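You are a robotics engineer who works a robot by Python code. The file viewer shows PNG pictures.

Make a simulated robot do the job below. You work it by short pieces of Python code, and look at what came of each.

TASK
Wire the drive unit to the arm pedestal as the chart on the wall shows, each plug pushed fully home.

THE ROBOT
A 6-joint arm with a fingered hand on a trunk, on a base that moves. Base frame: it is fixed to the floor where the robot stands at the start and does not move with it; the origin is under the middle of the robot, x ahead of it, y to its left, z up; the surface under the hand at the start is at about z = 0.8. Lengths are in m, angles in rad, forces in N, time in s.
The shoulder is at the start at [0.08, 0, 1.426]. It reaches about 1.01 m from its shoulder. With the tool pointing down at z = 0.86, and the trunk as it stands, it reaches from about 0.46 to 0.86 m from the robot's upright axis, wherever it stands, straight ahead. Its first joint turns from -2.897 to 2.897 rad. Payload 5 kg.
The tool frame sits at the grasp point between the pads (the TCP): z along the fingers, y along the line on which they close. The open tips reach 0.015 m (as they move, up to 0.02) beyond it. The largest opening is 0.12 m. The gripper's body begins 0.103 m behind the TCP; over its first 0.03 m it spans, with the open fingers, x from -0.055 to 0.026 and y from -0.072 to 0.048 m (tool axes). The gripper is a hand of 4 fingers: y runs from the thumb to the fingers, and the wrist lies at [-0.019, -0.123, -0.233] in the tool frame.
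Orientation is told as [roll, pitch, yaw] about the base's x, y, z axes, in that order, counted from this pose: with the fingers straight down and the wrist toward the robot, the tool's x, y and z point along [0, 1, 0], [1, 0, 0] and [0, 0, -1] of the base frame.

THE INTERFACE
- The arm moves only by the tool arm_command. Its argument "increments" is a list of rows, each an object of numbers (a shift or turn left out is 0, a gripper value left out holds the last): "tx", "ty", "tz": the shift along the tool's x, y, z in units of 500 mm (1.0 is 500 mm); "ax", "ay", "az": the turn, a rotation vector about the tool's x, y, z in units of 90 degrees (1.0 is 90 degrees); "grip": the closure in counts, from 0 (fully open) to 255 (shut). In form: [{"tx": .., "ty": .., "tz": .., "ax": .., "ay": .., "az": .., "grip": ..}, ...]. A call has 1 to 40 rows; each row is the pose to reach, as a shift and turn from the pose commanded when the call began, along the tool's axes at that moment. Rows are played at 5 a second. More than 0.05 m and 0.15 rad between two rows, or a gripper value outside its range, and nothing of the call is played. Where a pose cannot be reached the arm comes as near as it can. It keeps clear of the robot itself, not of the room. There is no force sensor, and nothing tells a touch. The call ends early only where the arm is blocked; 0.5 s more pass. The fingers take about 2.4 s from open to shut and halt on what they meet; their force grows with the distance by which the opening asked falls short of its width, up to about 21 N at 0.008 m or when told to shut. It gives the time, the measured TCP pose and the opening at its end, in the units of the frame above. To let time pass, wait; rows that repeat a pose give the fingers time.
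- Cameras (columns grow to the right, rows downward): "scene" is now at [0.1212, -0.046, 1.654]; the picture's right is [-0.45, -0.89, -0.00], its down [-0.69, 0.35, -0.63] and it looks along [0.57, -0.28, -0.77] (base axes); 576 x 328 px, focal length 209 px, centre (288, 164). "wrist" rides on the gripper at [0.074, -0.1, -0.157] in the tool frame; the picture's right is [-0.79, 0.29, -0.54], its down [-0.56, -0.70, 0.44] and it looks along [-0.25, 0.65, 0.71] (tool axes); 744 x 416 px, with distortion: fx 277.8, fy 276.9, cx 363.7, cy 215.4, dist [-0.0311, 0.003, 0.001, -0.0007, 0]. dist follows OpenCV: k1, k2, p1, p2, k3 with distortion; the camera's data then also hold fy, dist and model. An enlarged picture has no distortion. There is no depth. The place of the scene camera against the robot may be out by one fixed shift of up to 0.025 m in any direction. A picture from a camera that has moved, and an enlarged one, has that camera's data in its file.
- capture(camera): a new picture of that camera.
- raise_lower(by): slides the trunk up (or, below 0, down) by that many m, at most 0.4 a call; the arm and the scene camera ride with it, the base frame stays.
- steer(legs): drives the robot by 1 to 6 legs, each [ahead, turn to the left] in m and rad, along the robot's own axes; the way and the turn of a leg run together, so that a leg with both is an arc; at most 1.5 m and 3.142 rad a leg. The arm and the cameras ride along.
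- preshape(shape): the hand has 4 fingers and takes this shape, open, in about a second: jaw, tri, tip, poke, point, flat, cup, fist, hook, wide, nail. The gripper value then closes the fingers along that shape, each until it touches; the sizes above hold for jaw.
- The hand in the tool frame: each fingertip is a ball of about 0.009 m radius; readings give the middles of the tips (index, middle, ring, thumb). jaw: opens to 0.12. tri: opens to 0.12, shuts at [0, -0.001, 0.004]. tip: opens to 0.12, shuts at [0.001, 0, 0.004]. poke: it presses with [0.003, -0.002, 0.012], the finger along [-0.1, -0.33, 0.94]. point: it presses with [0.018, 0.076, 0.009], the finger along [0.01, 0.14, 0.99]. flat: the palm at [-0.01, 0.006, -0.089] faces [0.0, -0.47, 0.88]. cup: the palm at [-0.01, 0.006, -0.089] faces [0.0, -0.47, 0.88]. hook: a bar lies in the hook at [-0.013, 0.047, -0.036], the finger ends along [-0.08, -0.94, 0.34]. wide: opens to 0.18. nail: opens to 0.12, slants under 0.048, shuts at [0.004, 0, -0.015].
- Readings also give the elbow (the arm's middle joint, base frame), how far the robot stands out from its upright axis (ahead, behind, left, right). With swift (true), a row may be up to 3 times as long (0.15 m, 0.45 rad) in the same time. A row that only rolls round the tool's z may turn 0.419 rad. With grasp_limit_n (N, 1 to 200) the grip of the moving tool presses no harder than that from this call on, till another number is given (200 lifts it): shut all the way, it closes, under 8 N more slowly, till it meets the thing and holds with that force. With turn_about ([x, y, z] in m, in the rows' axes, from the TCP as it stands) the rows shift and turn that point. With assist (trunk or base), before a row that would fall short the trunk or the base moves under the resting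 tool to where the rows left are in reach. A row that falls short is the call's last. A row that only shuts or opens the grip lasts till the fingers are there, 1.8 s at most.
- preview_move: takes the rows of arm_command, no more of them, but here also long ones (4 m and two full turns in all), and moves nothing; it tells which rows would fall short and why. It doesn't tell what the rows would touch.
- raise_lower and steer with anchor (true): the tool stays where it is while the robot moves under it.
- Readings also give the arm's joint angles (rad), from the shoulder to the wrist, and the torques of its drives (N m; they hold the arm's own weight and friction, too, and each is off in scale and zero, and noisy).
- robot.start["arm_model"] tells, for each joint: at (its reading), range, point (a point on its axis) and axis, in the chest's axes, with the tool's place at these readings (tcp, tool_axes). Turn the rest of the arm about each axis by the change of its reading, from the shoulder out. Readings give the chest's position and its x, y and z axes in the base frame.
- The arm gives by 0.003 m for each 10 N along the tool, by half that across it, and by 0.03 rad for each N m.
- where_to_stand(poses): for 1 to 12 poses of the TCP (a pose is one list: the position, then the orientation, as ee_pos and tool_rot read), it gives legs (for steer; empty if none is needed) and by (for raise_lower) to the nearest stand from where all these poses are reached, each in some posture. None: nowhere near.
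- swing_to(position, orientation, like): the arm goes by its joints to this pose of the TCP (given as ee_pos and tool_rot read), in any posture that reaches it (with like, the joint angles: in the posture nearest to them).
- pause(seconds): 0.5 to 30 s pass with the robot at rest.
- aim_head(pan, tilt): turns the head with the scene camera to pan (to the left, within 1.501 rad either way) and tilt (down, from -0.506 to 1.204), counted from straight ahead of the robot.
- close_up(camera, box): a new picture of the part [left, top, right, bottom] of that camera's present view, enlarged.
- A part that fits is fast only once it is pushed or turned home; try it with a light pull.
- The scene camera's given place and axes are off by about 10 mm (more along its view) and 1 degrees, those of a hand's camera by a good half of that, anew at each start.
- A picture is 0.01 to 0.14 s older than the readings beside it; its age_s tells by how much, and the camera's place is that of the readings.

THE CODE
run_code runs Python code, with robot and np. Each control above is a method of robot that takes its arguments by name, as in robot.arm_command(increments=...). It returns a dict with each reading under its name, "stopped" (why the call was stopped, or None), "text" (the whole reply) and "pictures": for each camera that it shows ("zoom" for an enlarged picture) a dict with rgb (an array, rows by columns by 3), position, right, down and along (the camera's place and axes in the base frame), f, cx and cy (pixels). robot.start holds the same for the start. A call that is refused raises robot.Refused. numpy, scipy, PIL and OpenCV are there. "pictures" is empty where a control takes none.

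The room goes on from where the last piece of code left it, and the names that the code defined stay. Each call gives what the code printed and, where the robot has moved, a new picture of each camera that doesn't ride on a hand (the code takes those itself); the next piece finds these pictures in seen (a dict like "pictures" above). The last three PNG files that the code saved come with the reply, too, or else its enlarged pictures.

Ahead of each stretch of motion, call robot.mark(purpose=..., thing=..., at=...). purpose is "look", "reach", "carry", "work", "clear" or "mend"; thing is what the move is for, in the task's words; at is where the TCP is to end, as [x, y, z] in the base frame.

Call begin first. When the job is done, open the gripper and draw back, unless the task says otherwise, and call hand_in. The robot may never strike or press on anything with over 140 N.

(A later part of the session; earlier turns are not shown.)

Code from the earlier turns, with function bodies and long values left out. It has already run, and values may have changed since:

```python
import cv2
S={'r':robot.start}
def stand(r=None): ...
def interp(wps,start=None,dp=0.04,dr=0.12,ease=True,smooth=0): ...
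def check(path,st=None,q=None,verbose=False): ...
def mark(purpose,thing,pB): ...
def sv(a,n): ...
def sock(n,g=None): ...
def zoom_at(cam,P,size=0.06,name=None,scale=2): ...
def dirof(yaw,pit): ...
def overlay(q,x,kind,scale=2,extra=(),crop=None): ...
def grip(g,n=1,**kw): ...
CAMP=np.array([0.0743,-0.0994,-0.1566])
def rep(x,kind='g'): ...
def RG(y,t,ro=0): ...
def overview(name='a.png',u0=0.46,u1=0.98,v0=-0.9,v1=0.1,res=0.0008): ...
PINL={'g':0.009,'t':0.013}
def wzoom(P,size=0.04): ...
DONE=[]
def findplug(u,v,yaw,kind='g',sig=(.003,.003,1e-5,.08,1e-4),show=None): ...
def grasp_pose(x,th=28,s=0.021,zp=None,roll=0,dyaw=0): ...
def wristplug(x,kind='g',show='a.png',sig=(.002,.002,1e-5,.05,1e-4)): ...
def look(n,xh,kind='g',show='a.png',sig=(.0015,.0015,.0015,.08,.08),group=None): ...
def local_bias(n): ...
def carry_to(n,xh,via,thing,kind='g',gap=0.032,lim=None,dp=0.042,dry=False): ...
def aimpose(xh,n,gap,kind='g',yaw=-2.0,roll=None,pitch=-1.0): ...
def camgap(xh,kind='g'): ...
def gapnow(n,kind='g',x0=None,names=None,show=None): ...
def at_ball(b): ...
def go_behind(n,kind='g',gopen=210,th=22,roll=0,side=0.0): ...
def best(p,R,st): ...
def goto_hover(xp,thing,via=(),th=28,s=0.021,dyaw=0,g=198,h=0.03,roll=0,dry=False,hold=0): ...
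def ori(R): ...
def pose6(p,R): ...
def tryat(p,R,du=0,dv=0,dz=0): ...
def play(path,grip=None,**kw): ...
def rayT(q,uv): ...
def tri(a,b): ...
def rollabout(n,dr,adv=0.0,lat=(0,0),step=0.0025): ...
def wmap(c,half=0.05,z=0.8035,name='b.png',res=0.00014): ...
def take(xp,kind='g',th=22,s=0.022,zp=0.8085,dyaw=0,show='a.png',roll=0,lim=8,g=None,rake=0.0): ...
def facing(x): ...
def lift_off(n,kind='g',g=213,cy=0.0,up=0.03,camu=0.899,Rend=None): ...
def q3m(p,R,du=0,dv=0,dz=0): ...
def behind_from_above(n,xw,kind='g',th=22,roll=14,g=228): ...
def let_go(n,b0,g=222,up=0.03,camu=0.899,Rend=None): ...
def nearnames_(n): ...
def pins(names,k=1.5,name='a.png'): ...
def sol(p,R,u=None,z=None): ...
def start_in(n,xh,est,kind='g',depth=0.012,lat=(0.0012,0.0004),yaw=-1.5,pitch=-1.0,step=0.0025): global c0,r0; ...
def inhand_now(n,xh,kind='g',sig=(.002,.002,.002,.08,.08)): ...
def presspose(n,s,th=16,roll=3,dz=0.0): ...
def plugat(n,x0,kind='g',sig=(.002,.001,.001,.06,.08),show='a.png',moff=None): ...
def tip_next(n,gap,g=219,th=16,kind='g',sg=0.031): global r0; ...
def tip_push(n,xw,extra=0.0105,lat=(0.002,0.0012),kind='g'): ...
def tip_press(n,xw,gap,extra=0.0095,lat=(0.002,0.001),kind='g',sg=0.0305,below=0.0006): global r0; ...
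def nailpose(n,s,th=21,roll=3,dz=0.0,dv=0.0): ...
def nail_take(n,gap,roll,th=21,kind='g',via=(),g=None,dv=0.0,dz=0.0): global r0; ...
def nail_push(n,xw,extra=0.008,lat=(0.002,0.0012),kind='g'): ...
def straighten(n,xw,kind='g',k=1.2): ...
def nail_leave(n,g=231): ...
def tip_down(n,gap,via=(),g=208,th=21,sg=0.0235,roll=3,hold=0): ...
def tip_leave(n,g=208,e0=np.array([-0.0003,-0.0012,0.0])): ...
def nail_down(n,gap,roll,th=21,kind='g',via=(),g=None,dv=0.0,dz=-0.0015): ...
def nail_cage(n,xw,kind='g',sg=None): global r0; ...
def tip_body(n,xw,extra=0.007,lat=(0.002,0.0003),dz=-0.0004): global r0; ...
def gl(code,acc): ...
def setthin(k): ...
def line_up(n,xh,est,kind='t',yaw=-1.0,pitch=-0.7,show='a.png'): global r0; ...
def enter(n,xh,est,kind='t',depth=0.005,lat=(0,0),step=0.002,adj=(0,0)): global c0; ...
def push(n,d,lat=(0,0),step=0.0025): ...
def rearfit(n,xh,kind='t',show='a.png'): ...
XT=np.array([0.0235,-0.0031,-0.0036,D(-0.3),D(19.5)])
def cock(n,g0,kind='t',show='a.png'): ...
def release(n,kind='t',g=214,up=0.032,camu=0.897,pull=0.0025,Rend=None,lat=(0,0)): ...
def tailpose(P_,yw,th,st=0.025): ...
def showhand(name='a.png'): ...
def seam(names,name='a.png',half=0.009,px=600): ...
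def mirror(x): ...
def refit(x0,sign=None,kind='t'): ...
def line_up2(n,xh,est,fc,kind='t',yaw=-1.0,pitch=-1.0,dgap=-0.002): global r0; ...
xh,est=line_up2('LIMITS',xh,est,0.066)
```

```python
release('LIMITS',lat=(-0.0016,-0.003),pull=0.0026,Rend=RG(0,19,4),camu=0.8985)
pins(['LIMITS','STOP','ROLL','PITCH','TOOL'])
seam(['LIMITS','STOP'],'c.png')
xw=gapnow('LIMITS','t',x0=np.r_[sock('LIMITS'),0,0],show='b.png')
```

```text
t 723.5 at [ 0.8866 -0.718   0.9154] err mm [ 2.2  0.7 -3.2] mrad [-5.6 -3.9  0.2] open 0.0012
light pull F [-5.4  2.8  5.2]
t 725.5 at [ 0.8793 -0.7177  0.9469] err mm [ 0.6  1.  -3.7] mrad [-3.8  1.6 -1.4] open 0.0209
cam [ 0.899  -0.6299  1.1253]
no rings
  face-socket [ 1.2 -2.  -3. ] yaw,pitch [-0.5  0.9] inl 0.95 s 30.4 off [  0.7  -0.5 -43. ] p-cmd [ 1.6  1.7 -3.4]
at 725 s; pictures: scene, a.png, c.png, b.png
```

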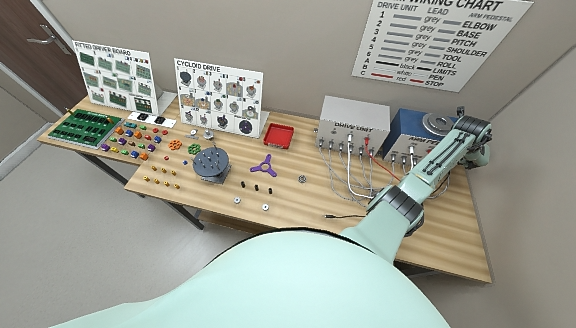

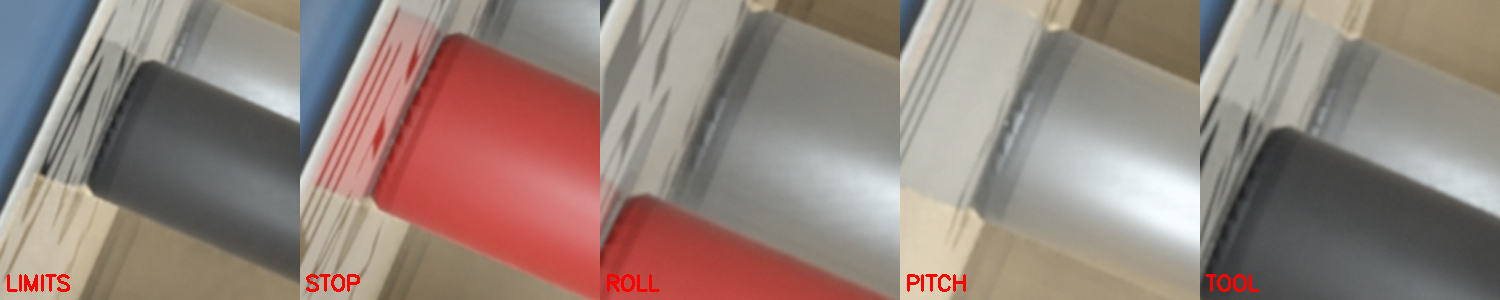

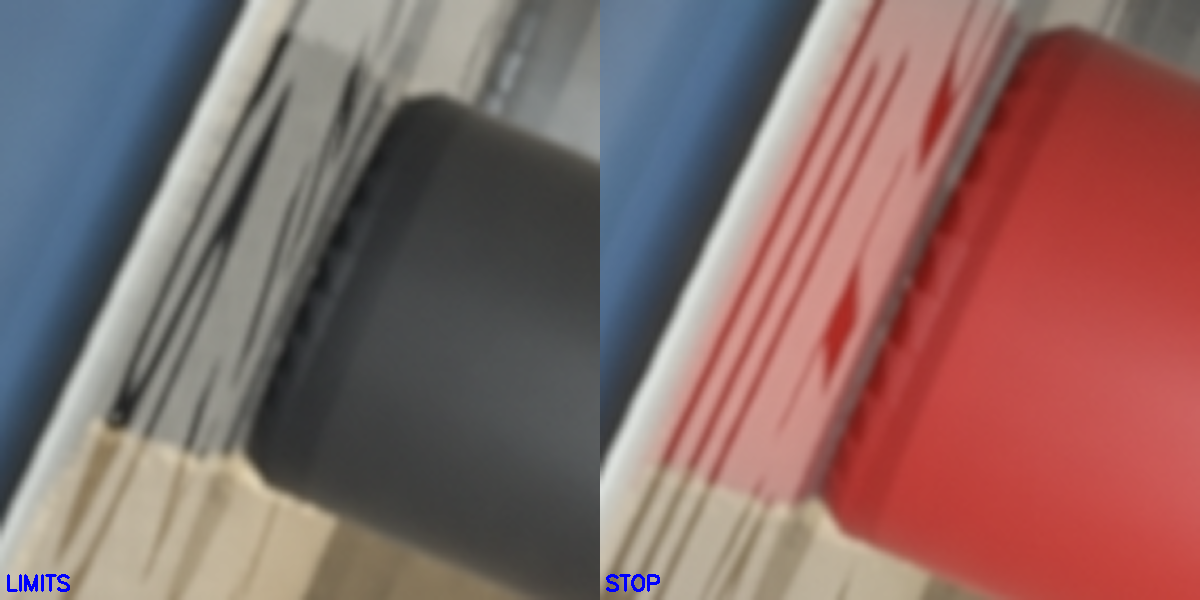

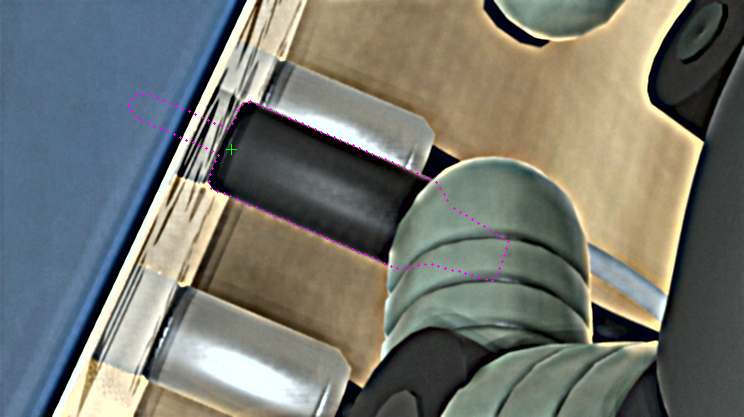

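```python
DONE.append('LIMITS')
overview('a.png',0.5,0.97,-0.7,0.0,0.0005);
xb=findplug(0.59,-0.303,100,'t',sig=(.008,.008,1e-5,.15,1e-4),show='b.png'); xb[:2]-=[0.007,0.001]
pg,Rg=grasp_pose(xb,21,0.0225,0.8085)
for du in (0,-0.03,-0.05,-0.07,-0.09):
    print(du,tryat(pg,Rg,du),tryat(pg+[0,0,0.05],Rg,du),tryat(pg+[0.03,0,0.12],RG(80,21),du),q3m(*aimpose(XT,'A',-0.024,'t'),du=du),q3m(*aimpose(XT,'A',0.03,'t'),du=du))
print(stand())
```

```text
plug [ 0.5853 -0.2909] yaw 98.8 inl 0.91 sc 1.15
0 0.43 0.32 0.26 m0.28/e1.42 m0.20/e1.64
-0.03 0.47 0.35 0.32 m0.33/e1.28 m0.24/e1.52
-0.05 0.49 0.38 0.37 m0.37/e1.18 m0.27/e1.44
-0.07 0.51 0.40 0.41 m0.41/e1.07 m0.30/e1.35
-0.09 0.53 0.42 0.44 m0.47/e0.94 m0.34/e1.26
[np.float64(0.1613354682936158), np.float64(-0.2256917292912607), np.float64(0.007816050423362104), np.float64(1.3745)]
at 725 s; pictures: scene, a.png, b.png
```

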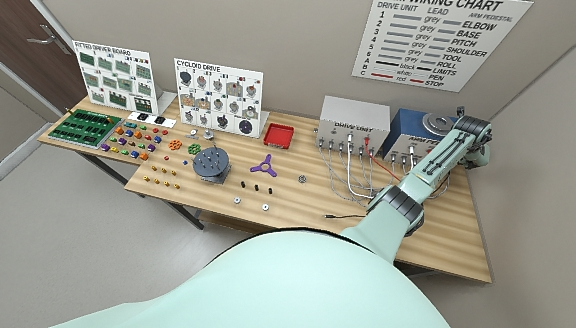

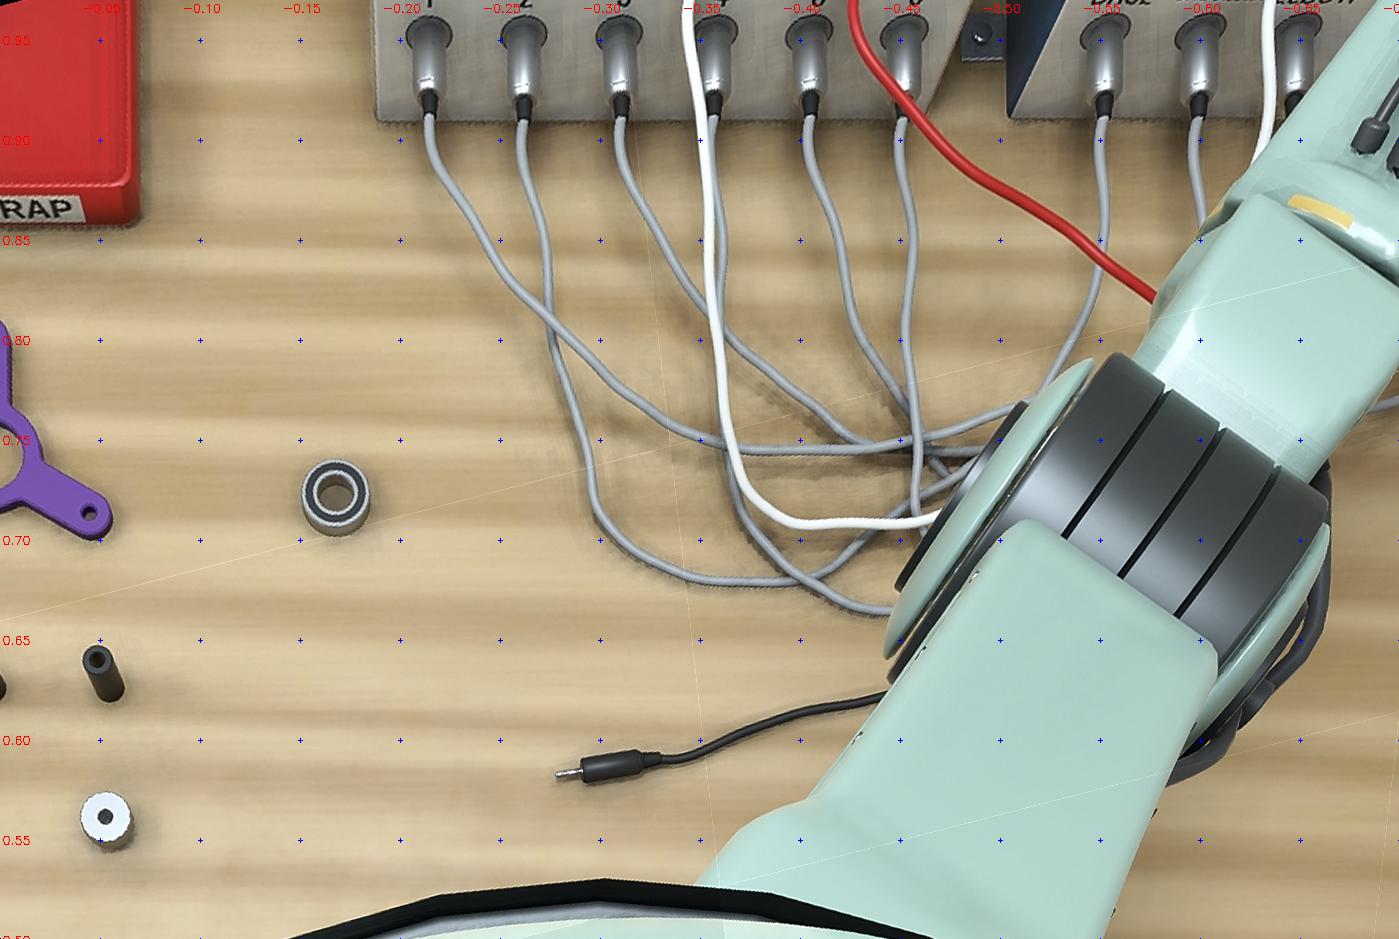

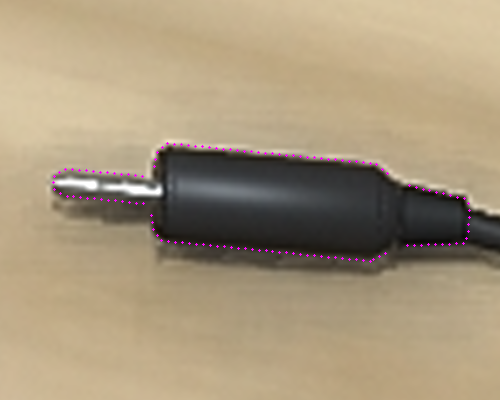

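```python
S['what']='black lead, plug for A'
p,R=S['cmd']
via=[(p+[-0.04,0.015,0.025],RG(6,21,4),0.03),(np.array([0.68,-0.45,0.955]),RG(62,21,1))]
ok=goto_hover(xb,S['what'],via,th=21,s=0.0225,g=214)
if ok: xb=wristplug(xb,'t',sig=(.003,.003,1e-5,.08,1e-4))
```

```text
rows 19 min margin 0.32 max joint step 0.15 end q [ 0.73 -0.16  1.96  0.7  -1.58 -0.67]
t 729.5 at [ 0.5816 -0.3128  0.8191] err mm [ 1.1 -0.  -3.9] mrad [-0.7  0.9  2.8] open 0.0209
wrist plug [ 0.5792 -0.2922] yaw 99.3 moved [ 0.9 -0.3] inl 0.74 sc 0.85
at 730 s; pictures: scene, a.png
```

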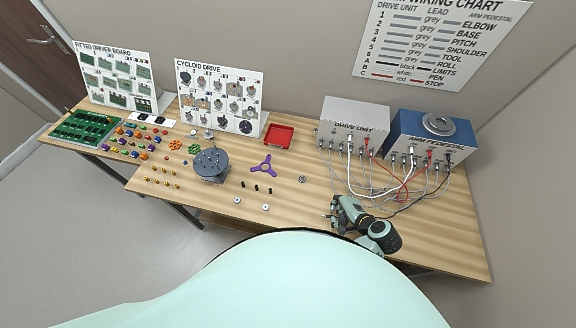

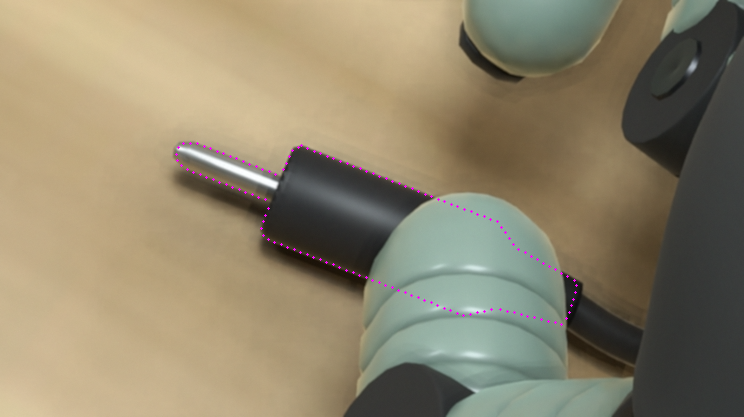

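```python
S['cmd']=(S['cmd'][0]+[0.0015,0,-0.004],S['cmd'][1])
xb=wristplug(xb,'t',sig=(.002,.002,1e-5,.05,1e-4),show=None)
xh=take(xb,'t',th=22,s=0.0225,zp=0.8082,g=214)
```

```text
wrist plug [ 0.5785 -0.2927] yaw 99.0 moved [-0.7 -0.5] inl 0.99 sc 0.88
t 730.8 at [ 0.5801 -0.3128  0.7946] err mm [-0.7  0.5  2.4] mrad [-5.1  0.2  0.2] open 0.0212
  tips [0.0041, 0.0191, -0.0144] [0.003, -0.0201, -0.0166] F [ 0.5  0.1 -4. ]
t 731.5 open 0.0119 [0.0057, 0.0133, -0.0157] [0.0033, -0.0157, -0.0175] None
t 732.2 open 0.0087 [0.0064, 0.0102, -0.0166] [0.0029, -0.0143, -0.0177] None
  F [ 0.8  0.8 -2.4]
face [23.4 -4.1 -4.3] yaw,tilt [-5.6 21.9] pinch s 22.3 off [-1.8 -0.1  4.6]
  n 184 inl 0.93 sc 0.94 tips [0.0064, 0.0102, -0.0166] [0.0029, -0.0143, -0.0177]
at 732 s; pictures: scene, a.png
```

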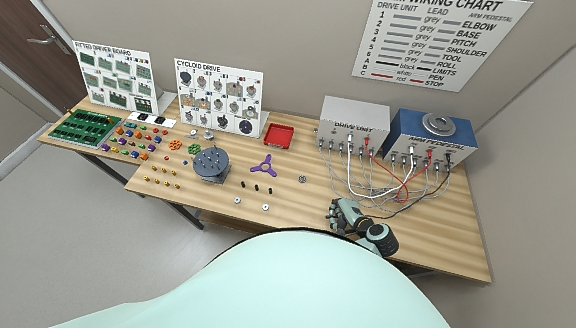

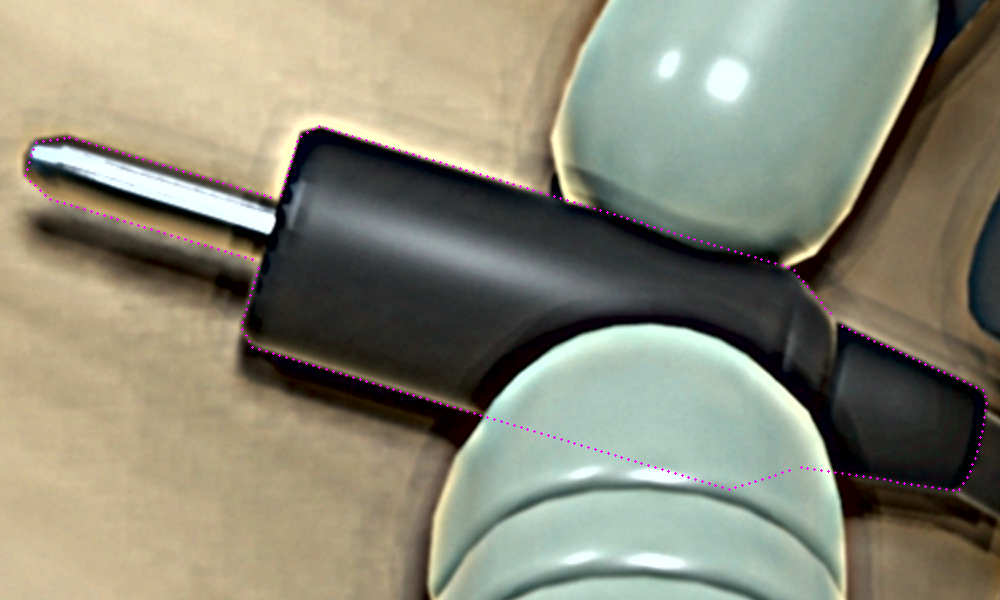

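```python
p,R=S['cmd']; LT=sock('LIMITS')-[0.04,0,0]; tl=XT[:3]-0.04*dirof(*XT[3:])
via=[(p+[0,0,0.016],R,0.008),(p+[0.015,-0.005,0.08],RG(95,23),0.025),(np.array([0.67,-0.295,0.99]),RG(68,30,1)),(np.array([0.765,-0.26,1.0]),RG(28,30,3))]
print([round(float(np.linalg.norm(w[0]+w[1]@tl-LT)),3) for w in via])
ok=carry_to('A',XT,via,S['what'],'t',gap=0.028,lim=14,dp=0.036)
if ok:
    grip(255,grasp_limit_n=200)
    xh,est=look('A',XT,'t',sig=(.002,.002,.002,.08,.1),show=None); print('facing',np.degrees(facing(xh)))
    qq=dict(S['qh']); qq['rgb']=np.clip(255*(qq['rgb']/255.)**0.5,0,255).astype(np.uint8); sv(overlay(qq,xh,'t',3,crop=(xh[:3]-0.012*dirof(*xh[3:]),1500,800)),'a.png')
    overview('b.png',0.55,0.99,-0.86,-0.1,0.0006);
```

```text
[0.49, 0.468, 0.46, 0.473]
rows 24 min margin 0.12 max joint step 0.19 end q [-0.12  0.53  1.44 -0.61 -1.74  1.69]
t 737.3 at [ 0.8394 -0.2586  0.9135] err mm [-2.8  0.4  1.1] mrad [-7.1 -4.4 -1.4] open 0.0035
t 738.0 open 0.0028 [0.005, 0.009, -0.0137] [0.0029, -0.0142, -0.0163] None
  rings [('A', 60, 0.26)] corr [ 0.2  0.3  0.2  0.5 -1.4 -1. ] r 11.000 b 0.00
face [22.6 -2.   0.1] yaw,tilt [-0.5 23. ] pinch s 23.1 off [-2.6  0.8  6.1]
  n 179 inl 0.96 sc 0.98 tips [0.005, 0.009, -0.0137] [0.0029, -0.0142, -0.0163]
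tip-socket [-31.1  -0.3  -4.5] dir deg [-1.5 -4.1] p-cmd [-2.   1.3  0.3] rot [-3.8 -6.3 -0.6]
facing -3.8745514074859786
at 738 s; pictures: scene, a.png, b.png
```

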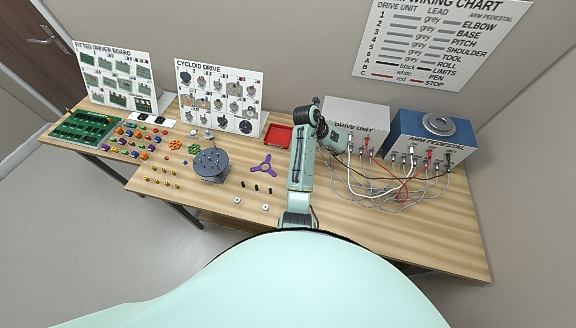

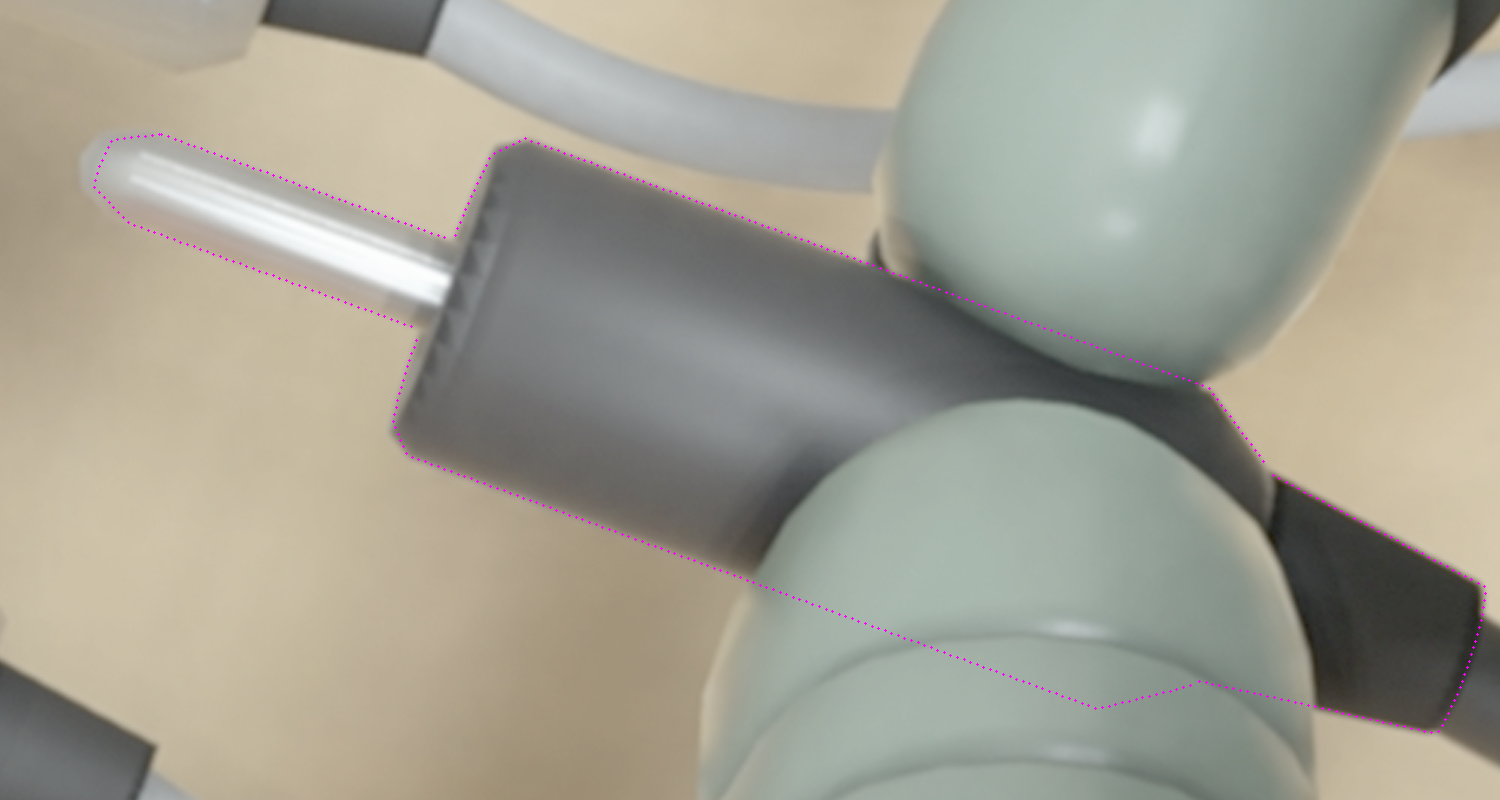

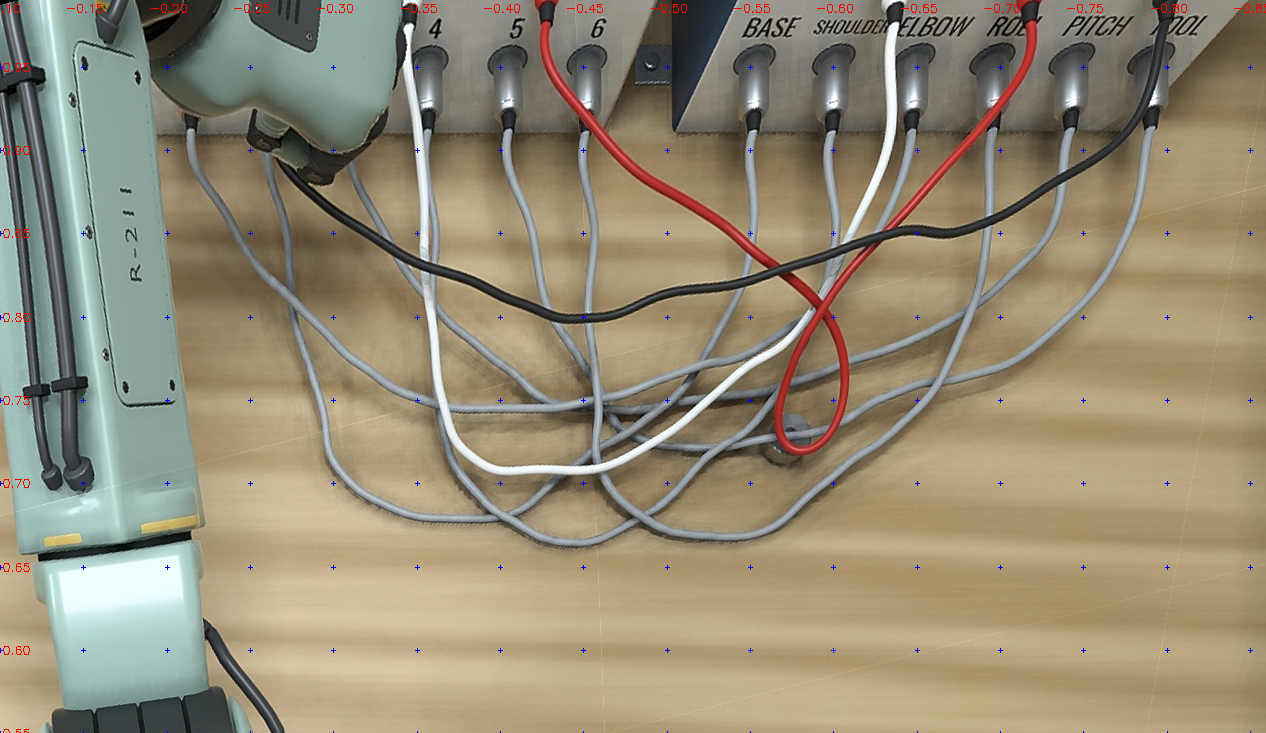

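```python
S['what']='black lead, plug into A'
xh=refit(mirror(xh),0.028); print('camgap',camgap(xh,'t'))
xh,est=line_up2('A',xh,est,0.028,dgap=-0.001)
```

```text
face [23.6 -3.6 -2.2] yaw,tilt [-3.6 18.5] pinch s 22.7 off [-1.9  0.3  5.6]
  facing 1.5 n 179 inl 0.89
camgap 0.011102263189421523
t 739.4 at [ 0.8598 -0.2587  0.9154] err mm [-2.9  0.7  1.3] mrad [ 0.4 -4.   0.8] open 0.003
  rings [('A', 58, 0.23)] corr [ 0.3 -0.7  1.2  0.3 -0.2  0.5] r 11.000 b 0.00
face [22.7 -2.6 -0. ] yaw,tilt [-1.7 23.2] pinch s 23.2 off [-2.5  0.6  5.9]
  n 179 inl 0.96 sc 0.99 tips [0.005, 0.009, -0.0137] [0.0029, -0.0142, -0.0163]
face [22.7 -3.1 -0.8] yaw,tilt [-4.4 19.1] pinch s 22.4 off [-2.3  1.2  6.9]
  facing 1.4 n 179 inl 0.85
tip-socket [-10.3   0.1  -1. ] dir deg [ 0.1 -1.5] p-cmd [-1.8  1.4  1.1] rot [ 0.4 -6.8  4.1]
at 740 s; pictures: scene, b.png, a.png
```

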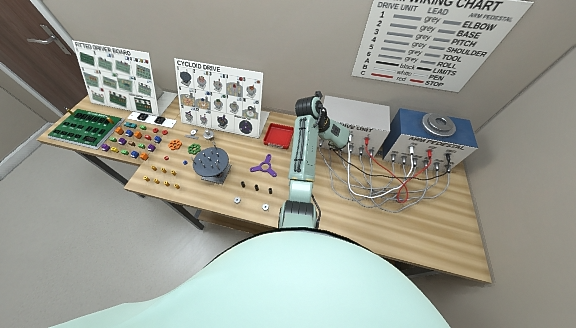

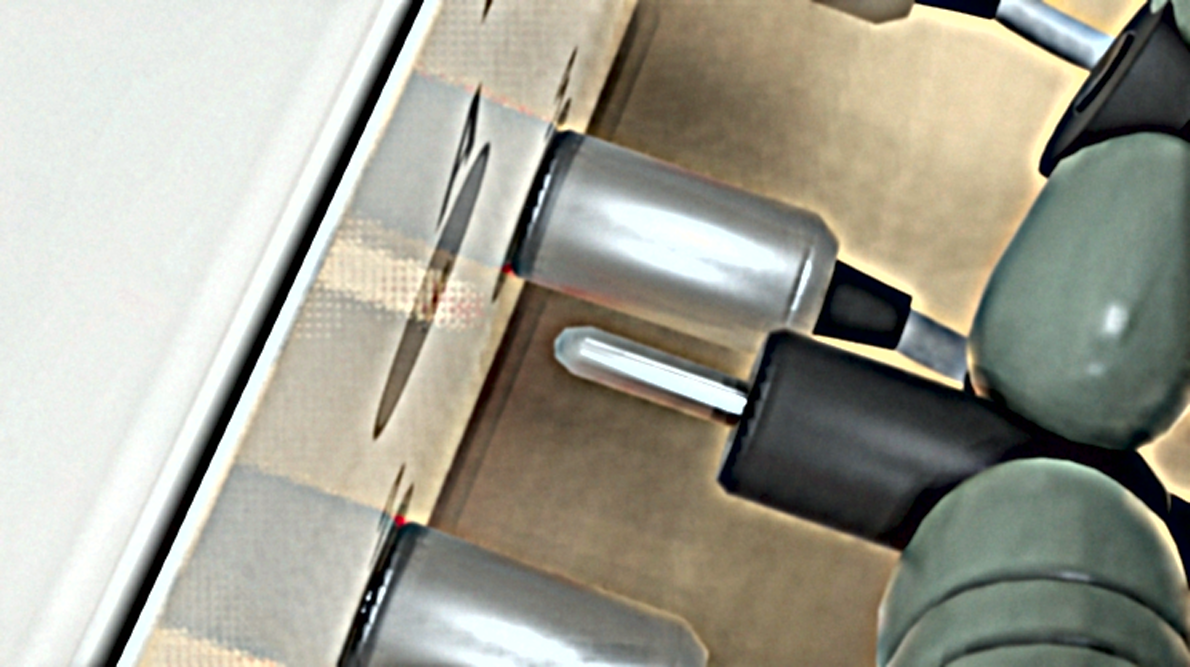

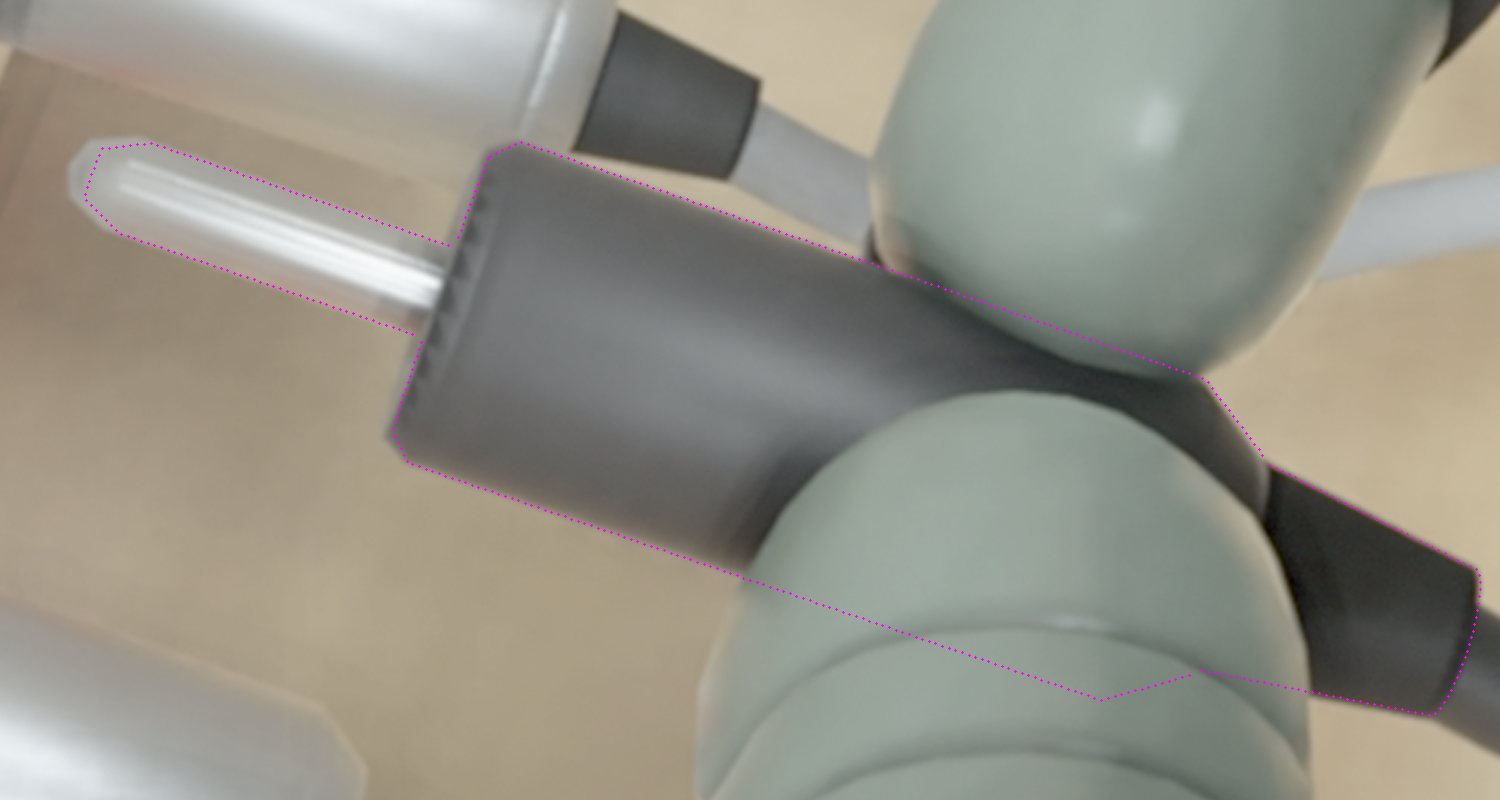

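```python
xh[:3]=CAMP+(xh[:3]-CAMP)*0.990; rep(xh); xh[0]+=0.0002
qq=dict(S['qh']); qq['rgb']=np.clip(255*(qq['rgb']/255.)**0.5,0,255).astype(np.uint8)
tip_=est[0]+est[1]@(xh[:3]+PINL['t']*dirof(*xh[3:])); print(((tip_-sock('A'))*1e3).round(1))
enter('A',xh,est,depth=0.0075,lat=(0.0005,0.0005),adj=(0.0001,0.0002))
x2=inhand_now('A',xh,'t')
```

```text
face [23.2 -4.  -2.4] yaw,tilt [-4.4 19.1] pinch s 22.4 off [-1.8  0.2  5.3]
[-10.    0.8   0.8]
t 741.5 at [ 0.8783 -0.2572  0.9158] err mm [-2.   2.5  1.8] mrad [ 0.4 -5.   2.7] open 0.0021
F [1.8 0.8 0.9] hand 8.4 [0.0052, 0.0098, -0.0147] [0.0029, -0.0142, -0.0163]
face [22.1 -1.8  0.2] yaw,tilt [-0.7 24.1] pinch s 22.9 off [-2.9  0.7  6.4]
  face-socket [-5.7  0.4 -1.6] dir [-3. -7.] n 115 inl 0.97
at 741 s; pictures: scene, a.png
```

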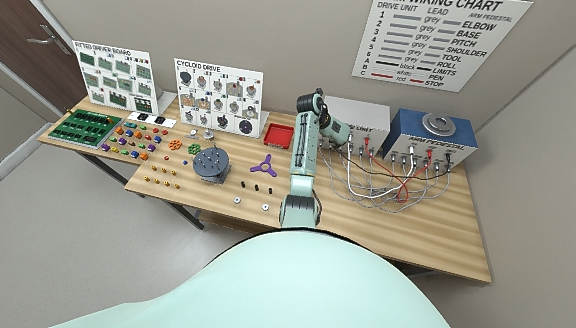

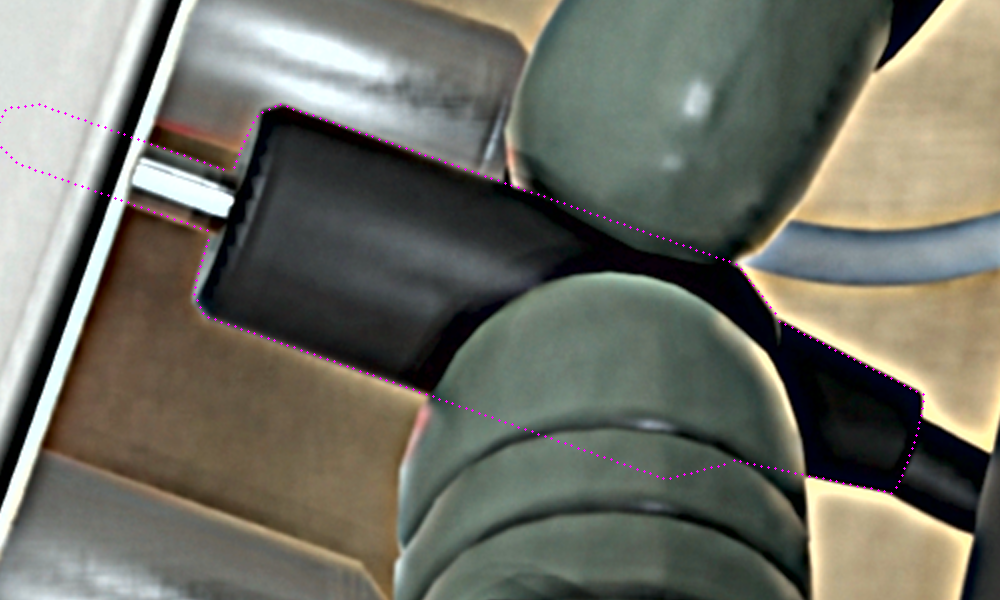

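```python
push('A',0.014,(0.001,0.0008))
xw=cock('A',(0.0,0.002,0.004,0.006))
```

```text
t 743.0 at [ 0.8875 -0.2588  0.9137] err mm [-6.8 -0.1 -1.1] mrad [-1.2  1.1 -3.7] open 0.0021
F [14.1  1.1  1.5] hand 17.6 [0.0052, 0.0098, -0.0147] [0.0017, -0.0131, -0.017]
  face-socket [ 1.9  0.5 -0.2] yaw,pitch [-0.4 -4.7] n 57 inl 0.93 s 21.3 off [-0.4  1.2 -4.6]
  face-socket [ 1.8  0.4 -0.2] yaw,pitch [-0.4 -4.4] n 57 inl 0.93 s 21.2 off [-0.4  1.1 -4.7]
  face-socket [ 1.8  0.5 -0.4] yaw,pitch [-0.3 -4.8] n 56 inl 0.93 s 21.2 off [-0.4  1.2 -4.8]
at 743 s; pictures: scene, a.png
```

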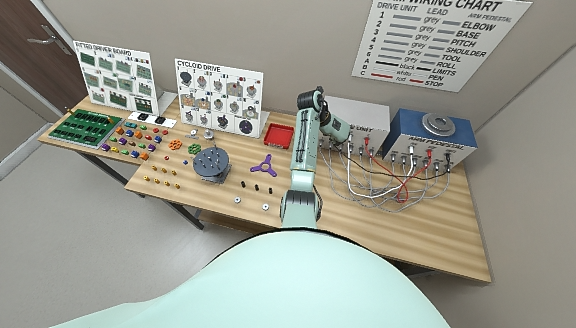

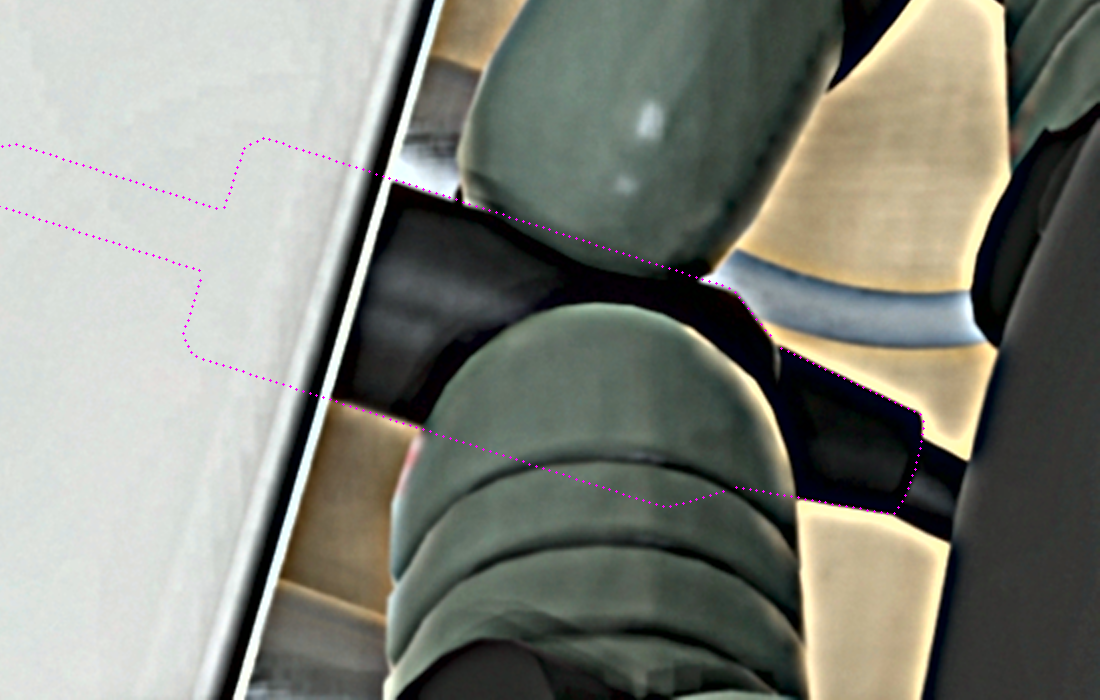

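```python
release('A',lat=(-0.0012,-0.001),pull=0.0025,Rend=RG(0,20,4),camu=0.898)
pins(['A','B','1','2','3','4','5','6','C'])
seam(['A','B'],'c.png')
xw=gapnow('A','t',x0=np.r_[sock('A'),0,0],show='b.png')
```

```text
t 743.8 at [ 0.8849 -0.2592  0.9149] err mm [-1.4  0.7  1.1] mrad [-3.2  1.3 -1.7] open 0.0014
light pull F [1.5 0.1 1.3]
t 745.7 at [ 0.8809 -0.2586  0.9458] err mm [-2.6  1.2  0. ] mrad [-3.8  0.1  5.5] open 0.0209
cam [ 0.8967 -0.1708  1.1245]
no rings
  face-socket [ 5.8 -0.9 -3.3] yaw,pitch [2.9 3.2] inl 0.89 s 28.9 off [  2.7  -1.3 -45.8] p-cmd [-1.1  2.6  2.1]
at 746 s; pictures: scene, a.png, c.png, b.png
```

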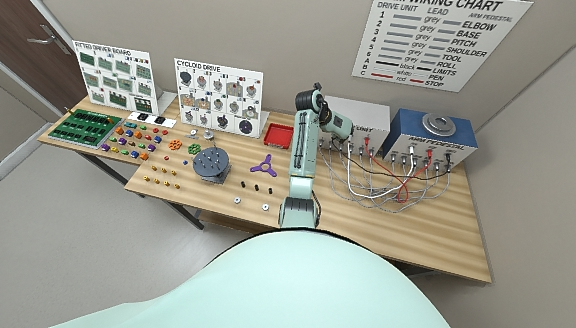

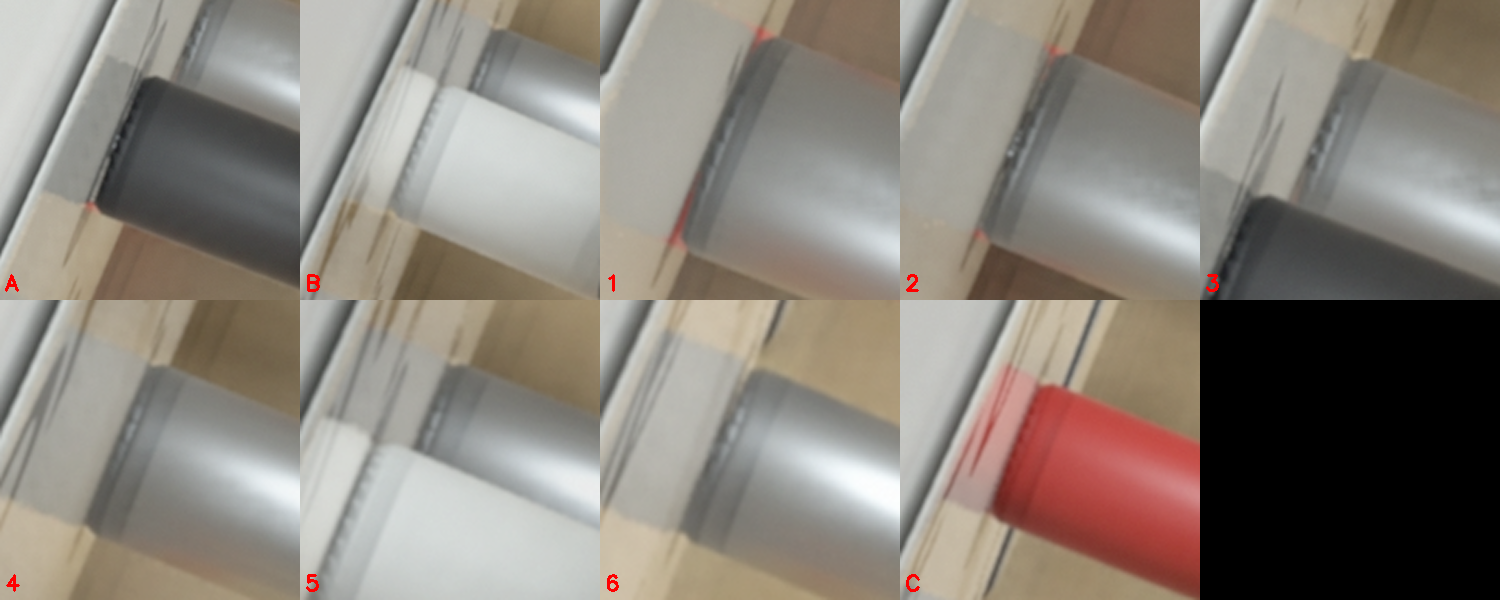

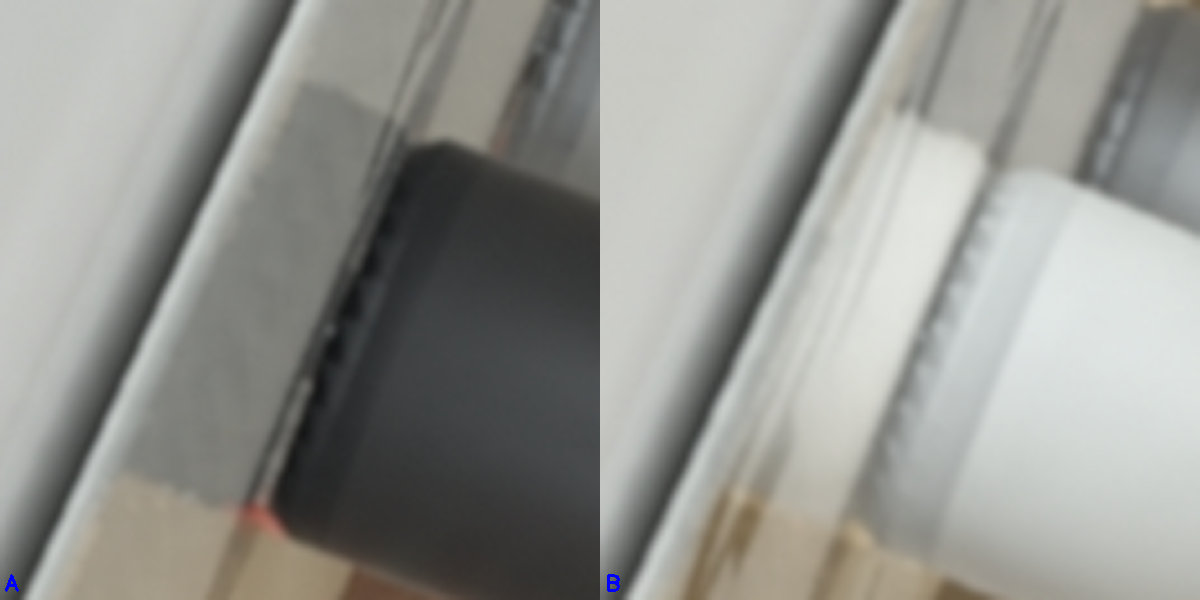

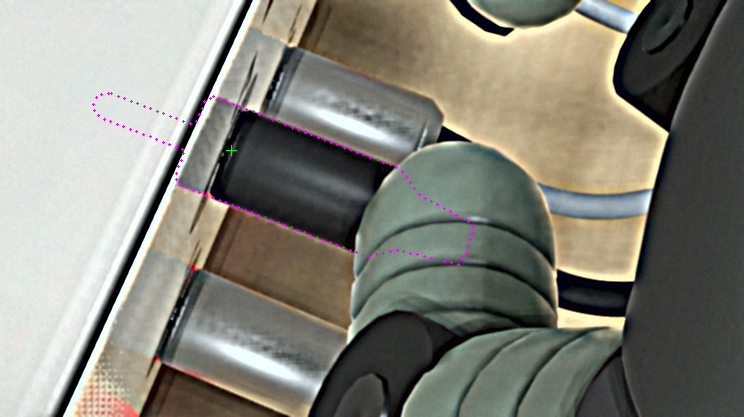

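```python
DONE.append('A')
w=robot.capture(camera='wrist')['pictures']['wrist']; sv(cv2.resize(w['rgb'],None,fx=1.8,fy=1.8,interpolation=cv2.INTER_CUBIC),'b.png')
z=wzoom(np.array([0.9,-0.65,0.89]),0.05); sv(cv2.resize(z['rgb'],None,fx=2,fy=2,interpolation=cv2.INTER_CUBIC),'a.png')
```

```text
at 746 s; pictures: b.png, a.png
```

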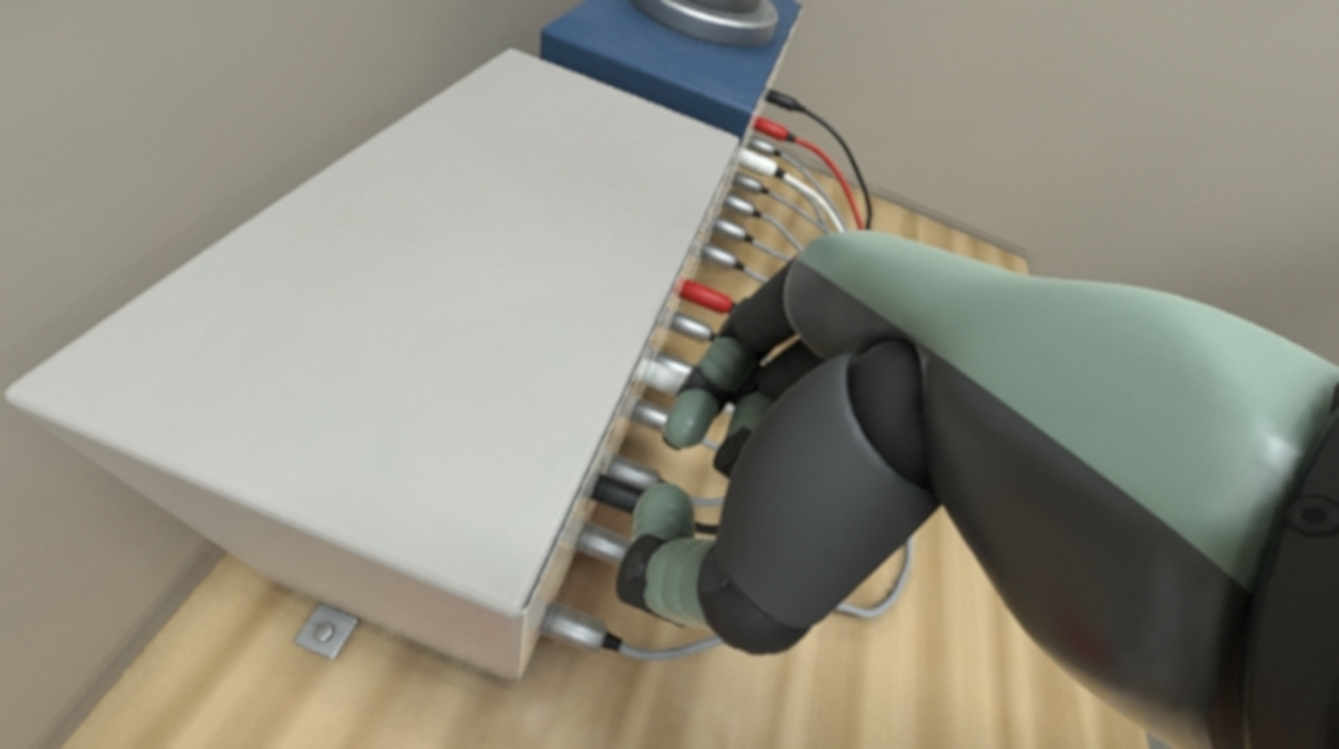

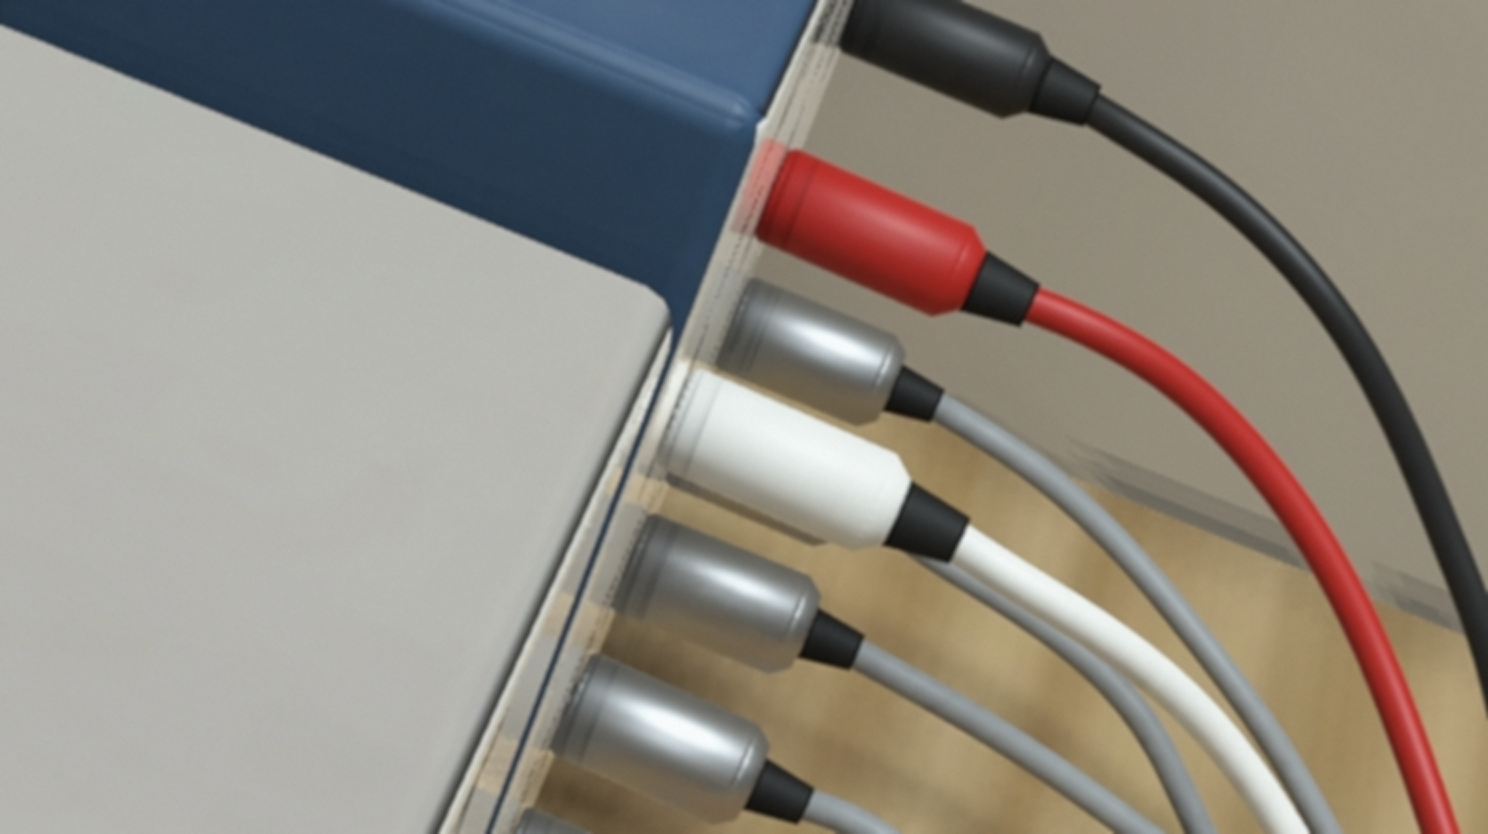

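```python
pins(['BASE','SHOULDER','ELBOW','ROLL','TOOL','PEN','STOP','LIMITS'],name='c.png')
p,R=S['cmd']; pe=np.array([0.74,-0.06,1.0])
path=interp([(p+[-0.04,0.015,0.02],RG(8,22,3),0.025),(pe,RG(50,24,0))],smooth=2,dp=0.035); check(path)
mark('clear','wired drive unit and pedestal',pe)
play(path,grip=[None]+[0]*(len(path)-1),grasp_limit_n=200)
overview('a.png',0.55,1.1,-0.87,-0.12,0.0005);
z=zoom_at('scene',np.array([0.9,-0.49,0.9]),0.36); sv(cv2.resize(z['rgb'],None,fx=2.6,fy=2.6,interpolation=cv2.INTER_CUBIC),'b.png')
```

```text
cam [ 0.8967 -0.1708  1.1245]
rows 11 min margin 0.22 max joint step 0.09 end q [-0.43  0.18  2.22 -0.43 -1.74  1.06]
t 748.3 at [ 0.7383 -0.059   0.9992] err mm [-1.7  1.  -0.8] mrad [-6.2 -1.3 -0.2] open 0.1074
at 751 s; pictures: scene, c.png, a.png, b.png
```

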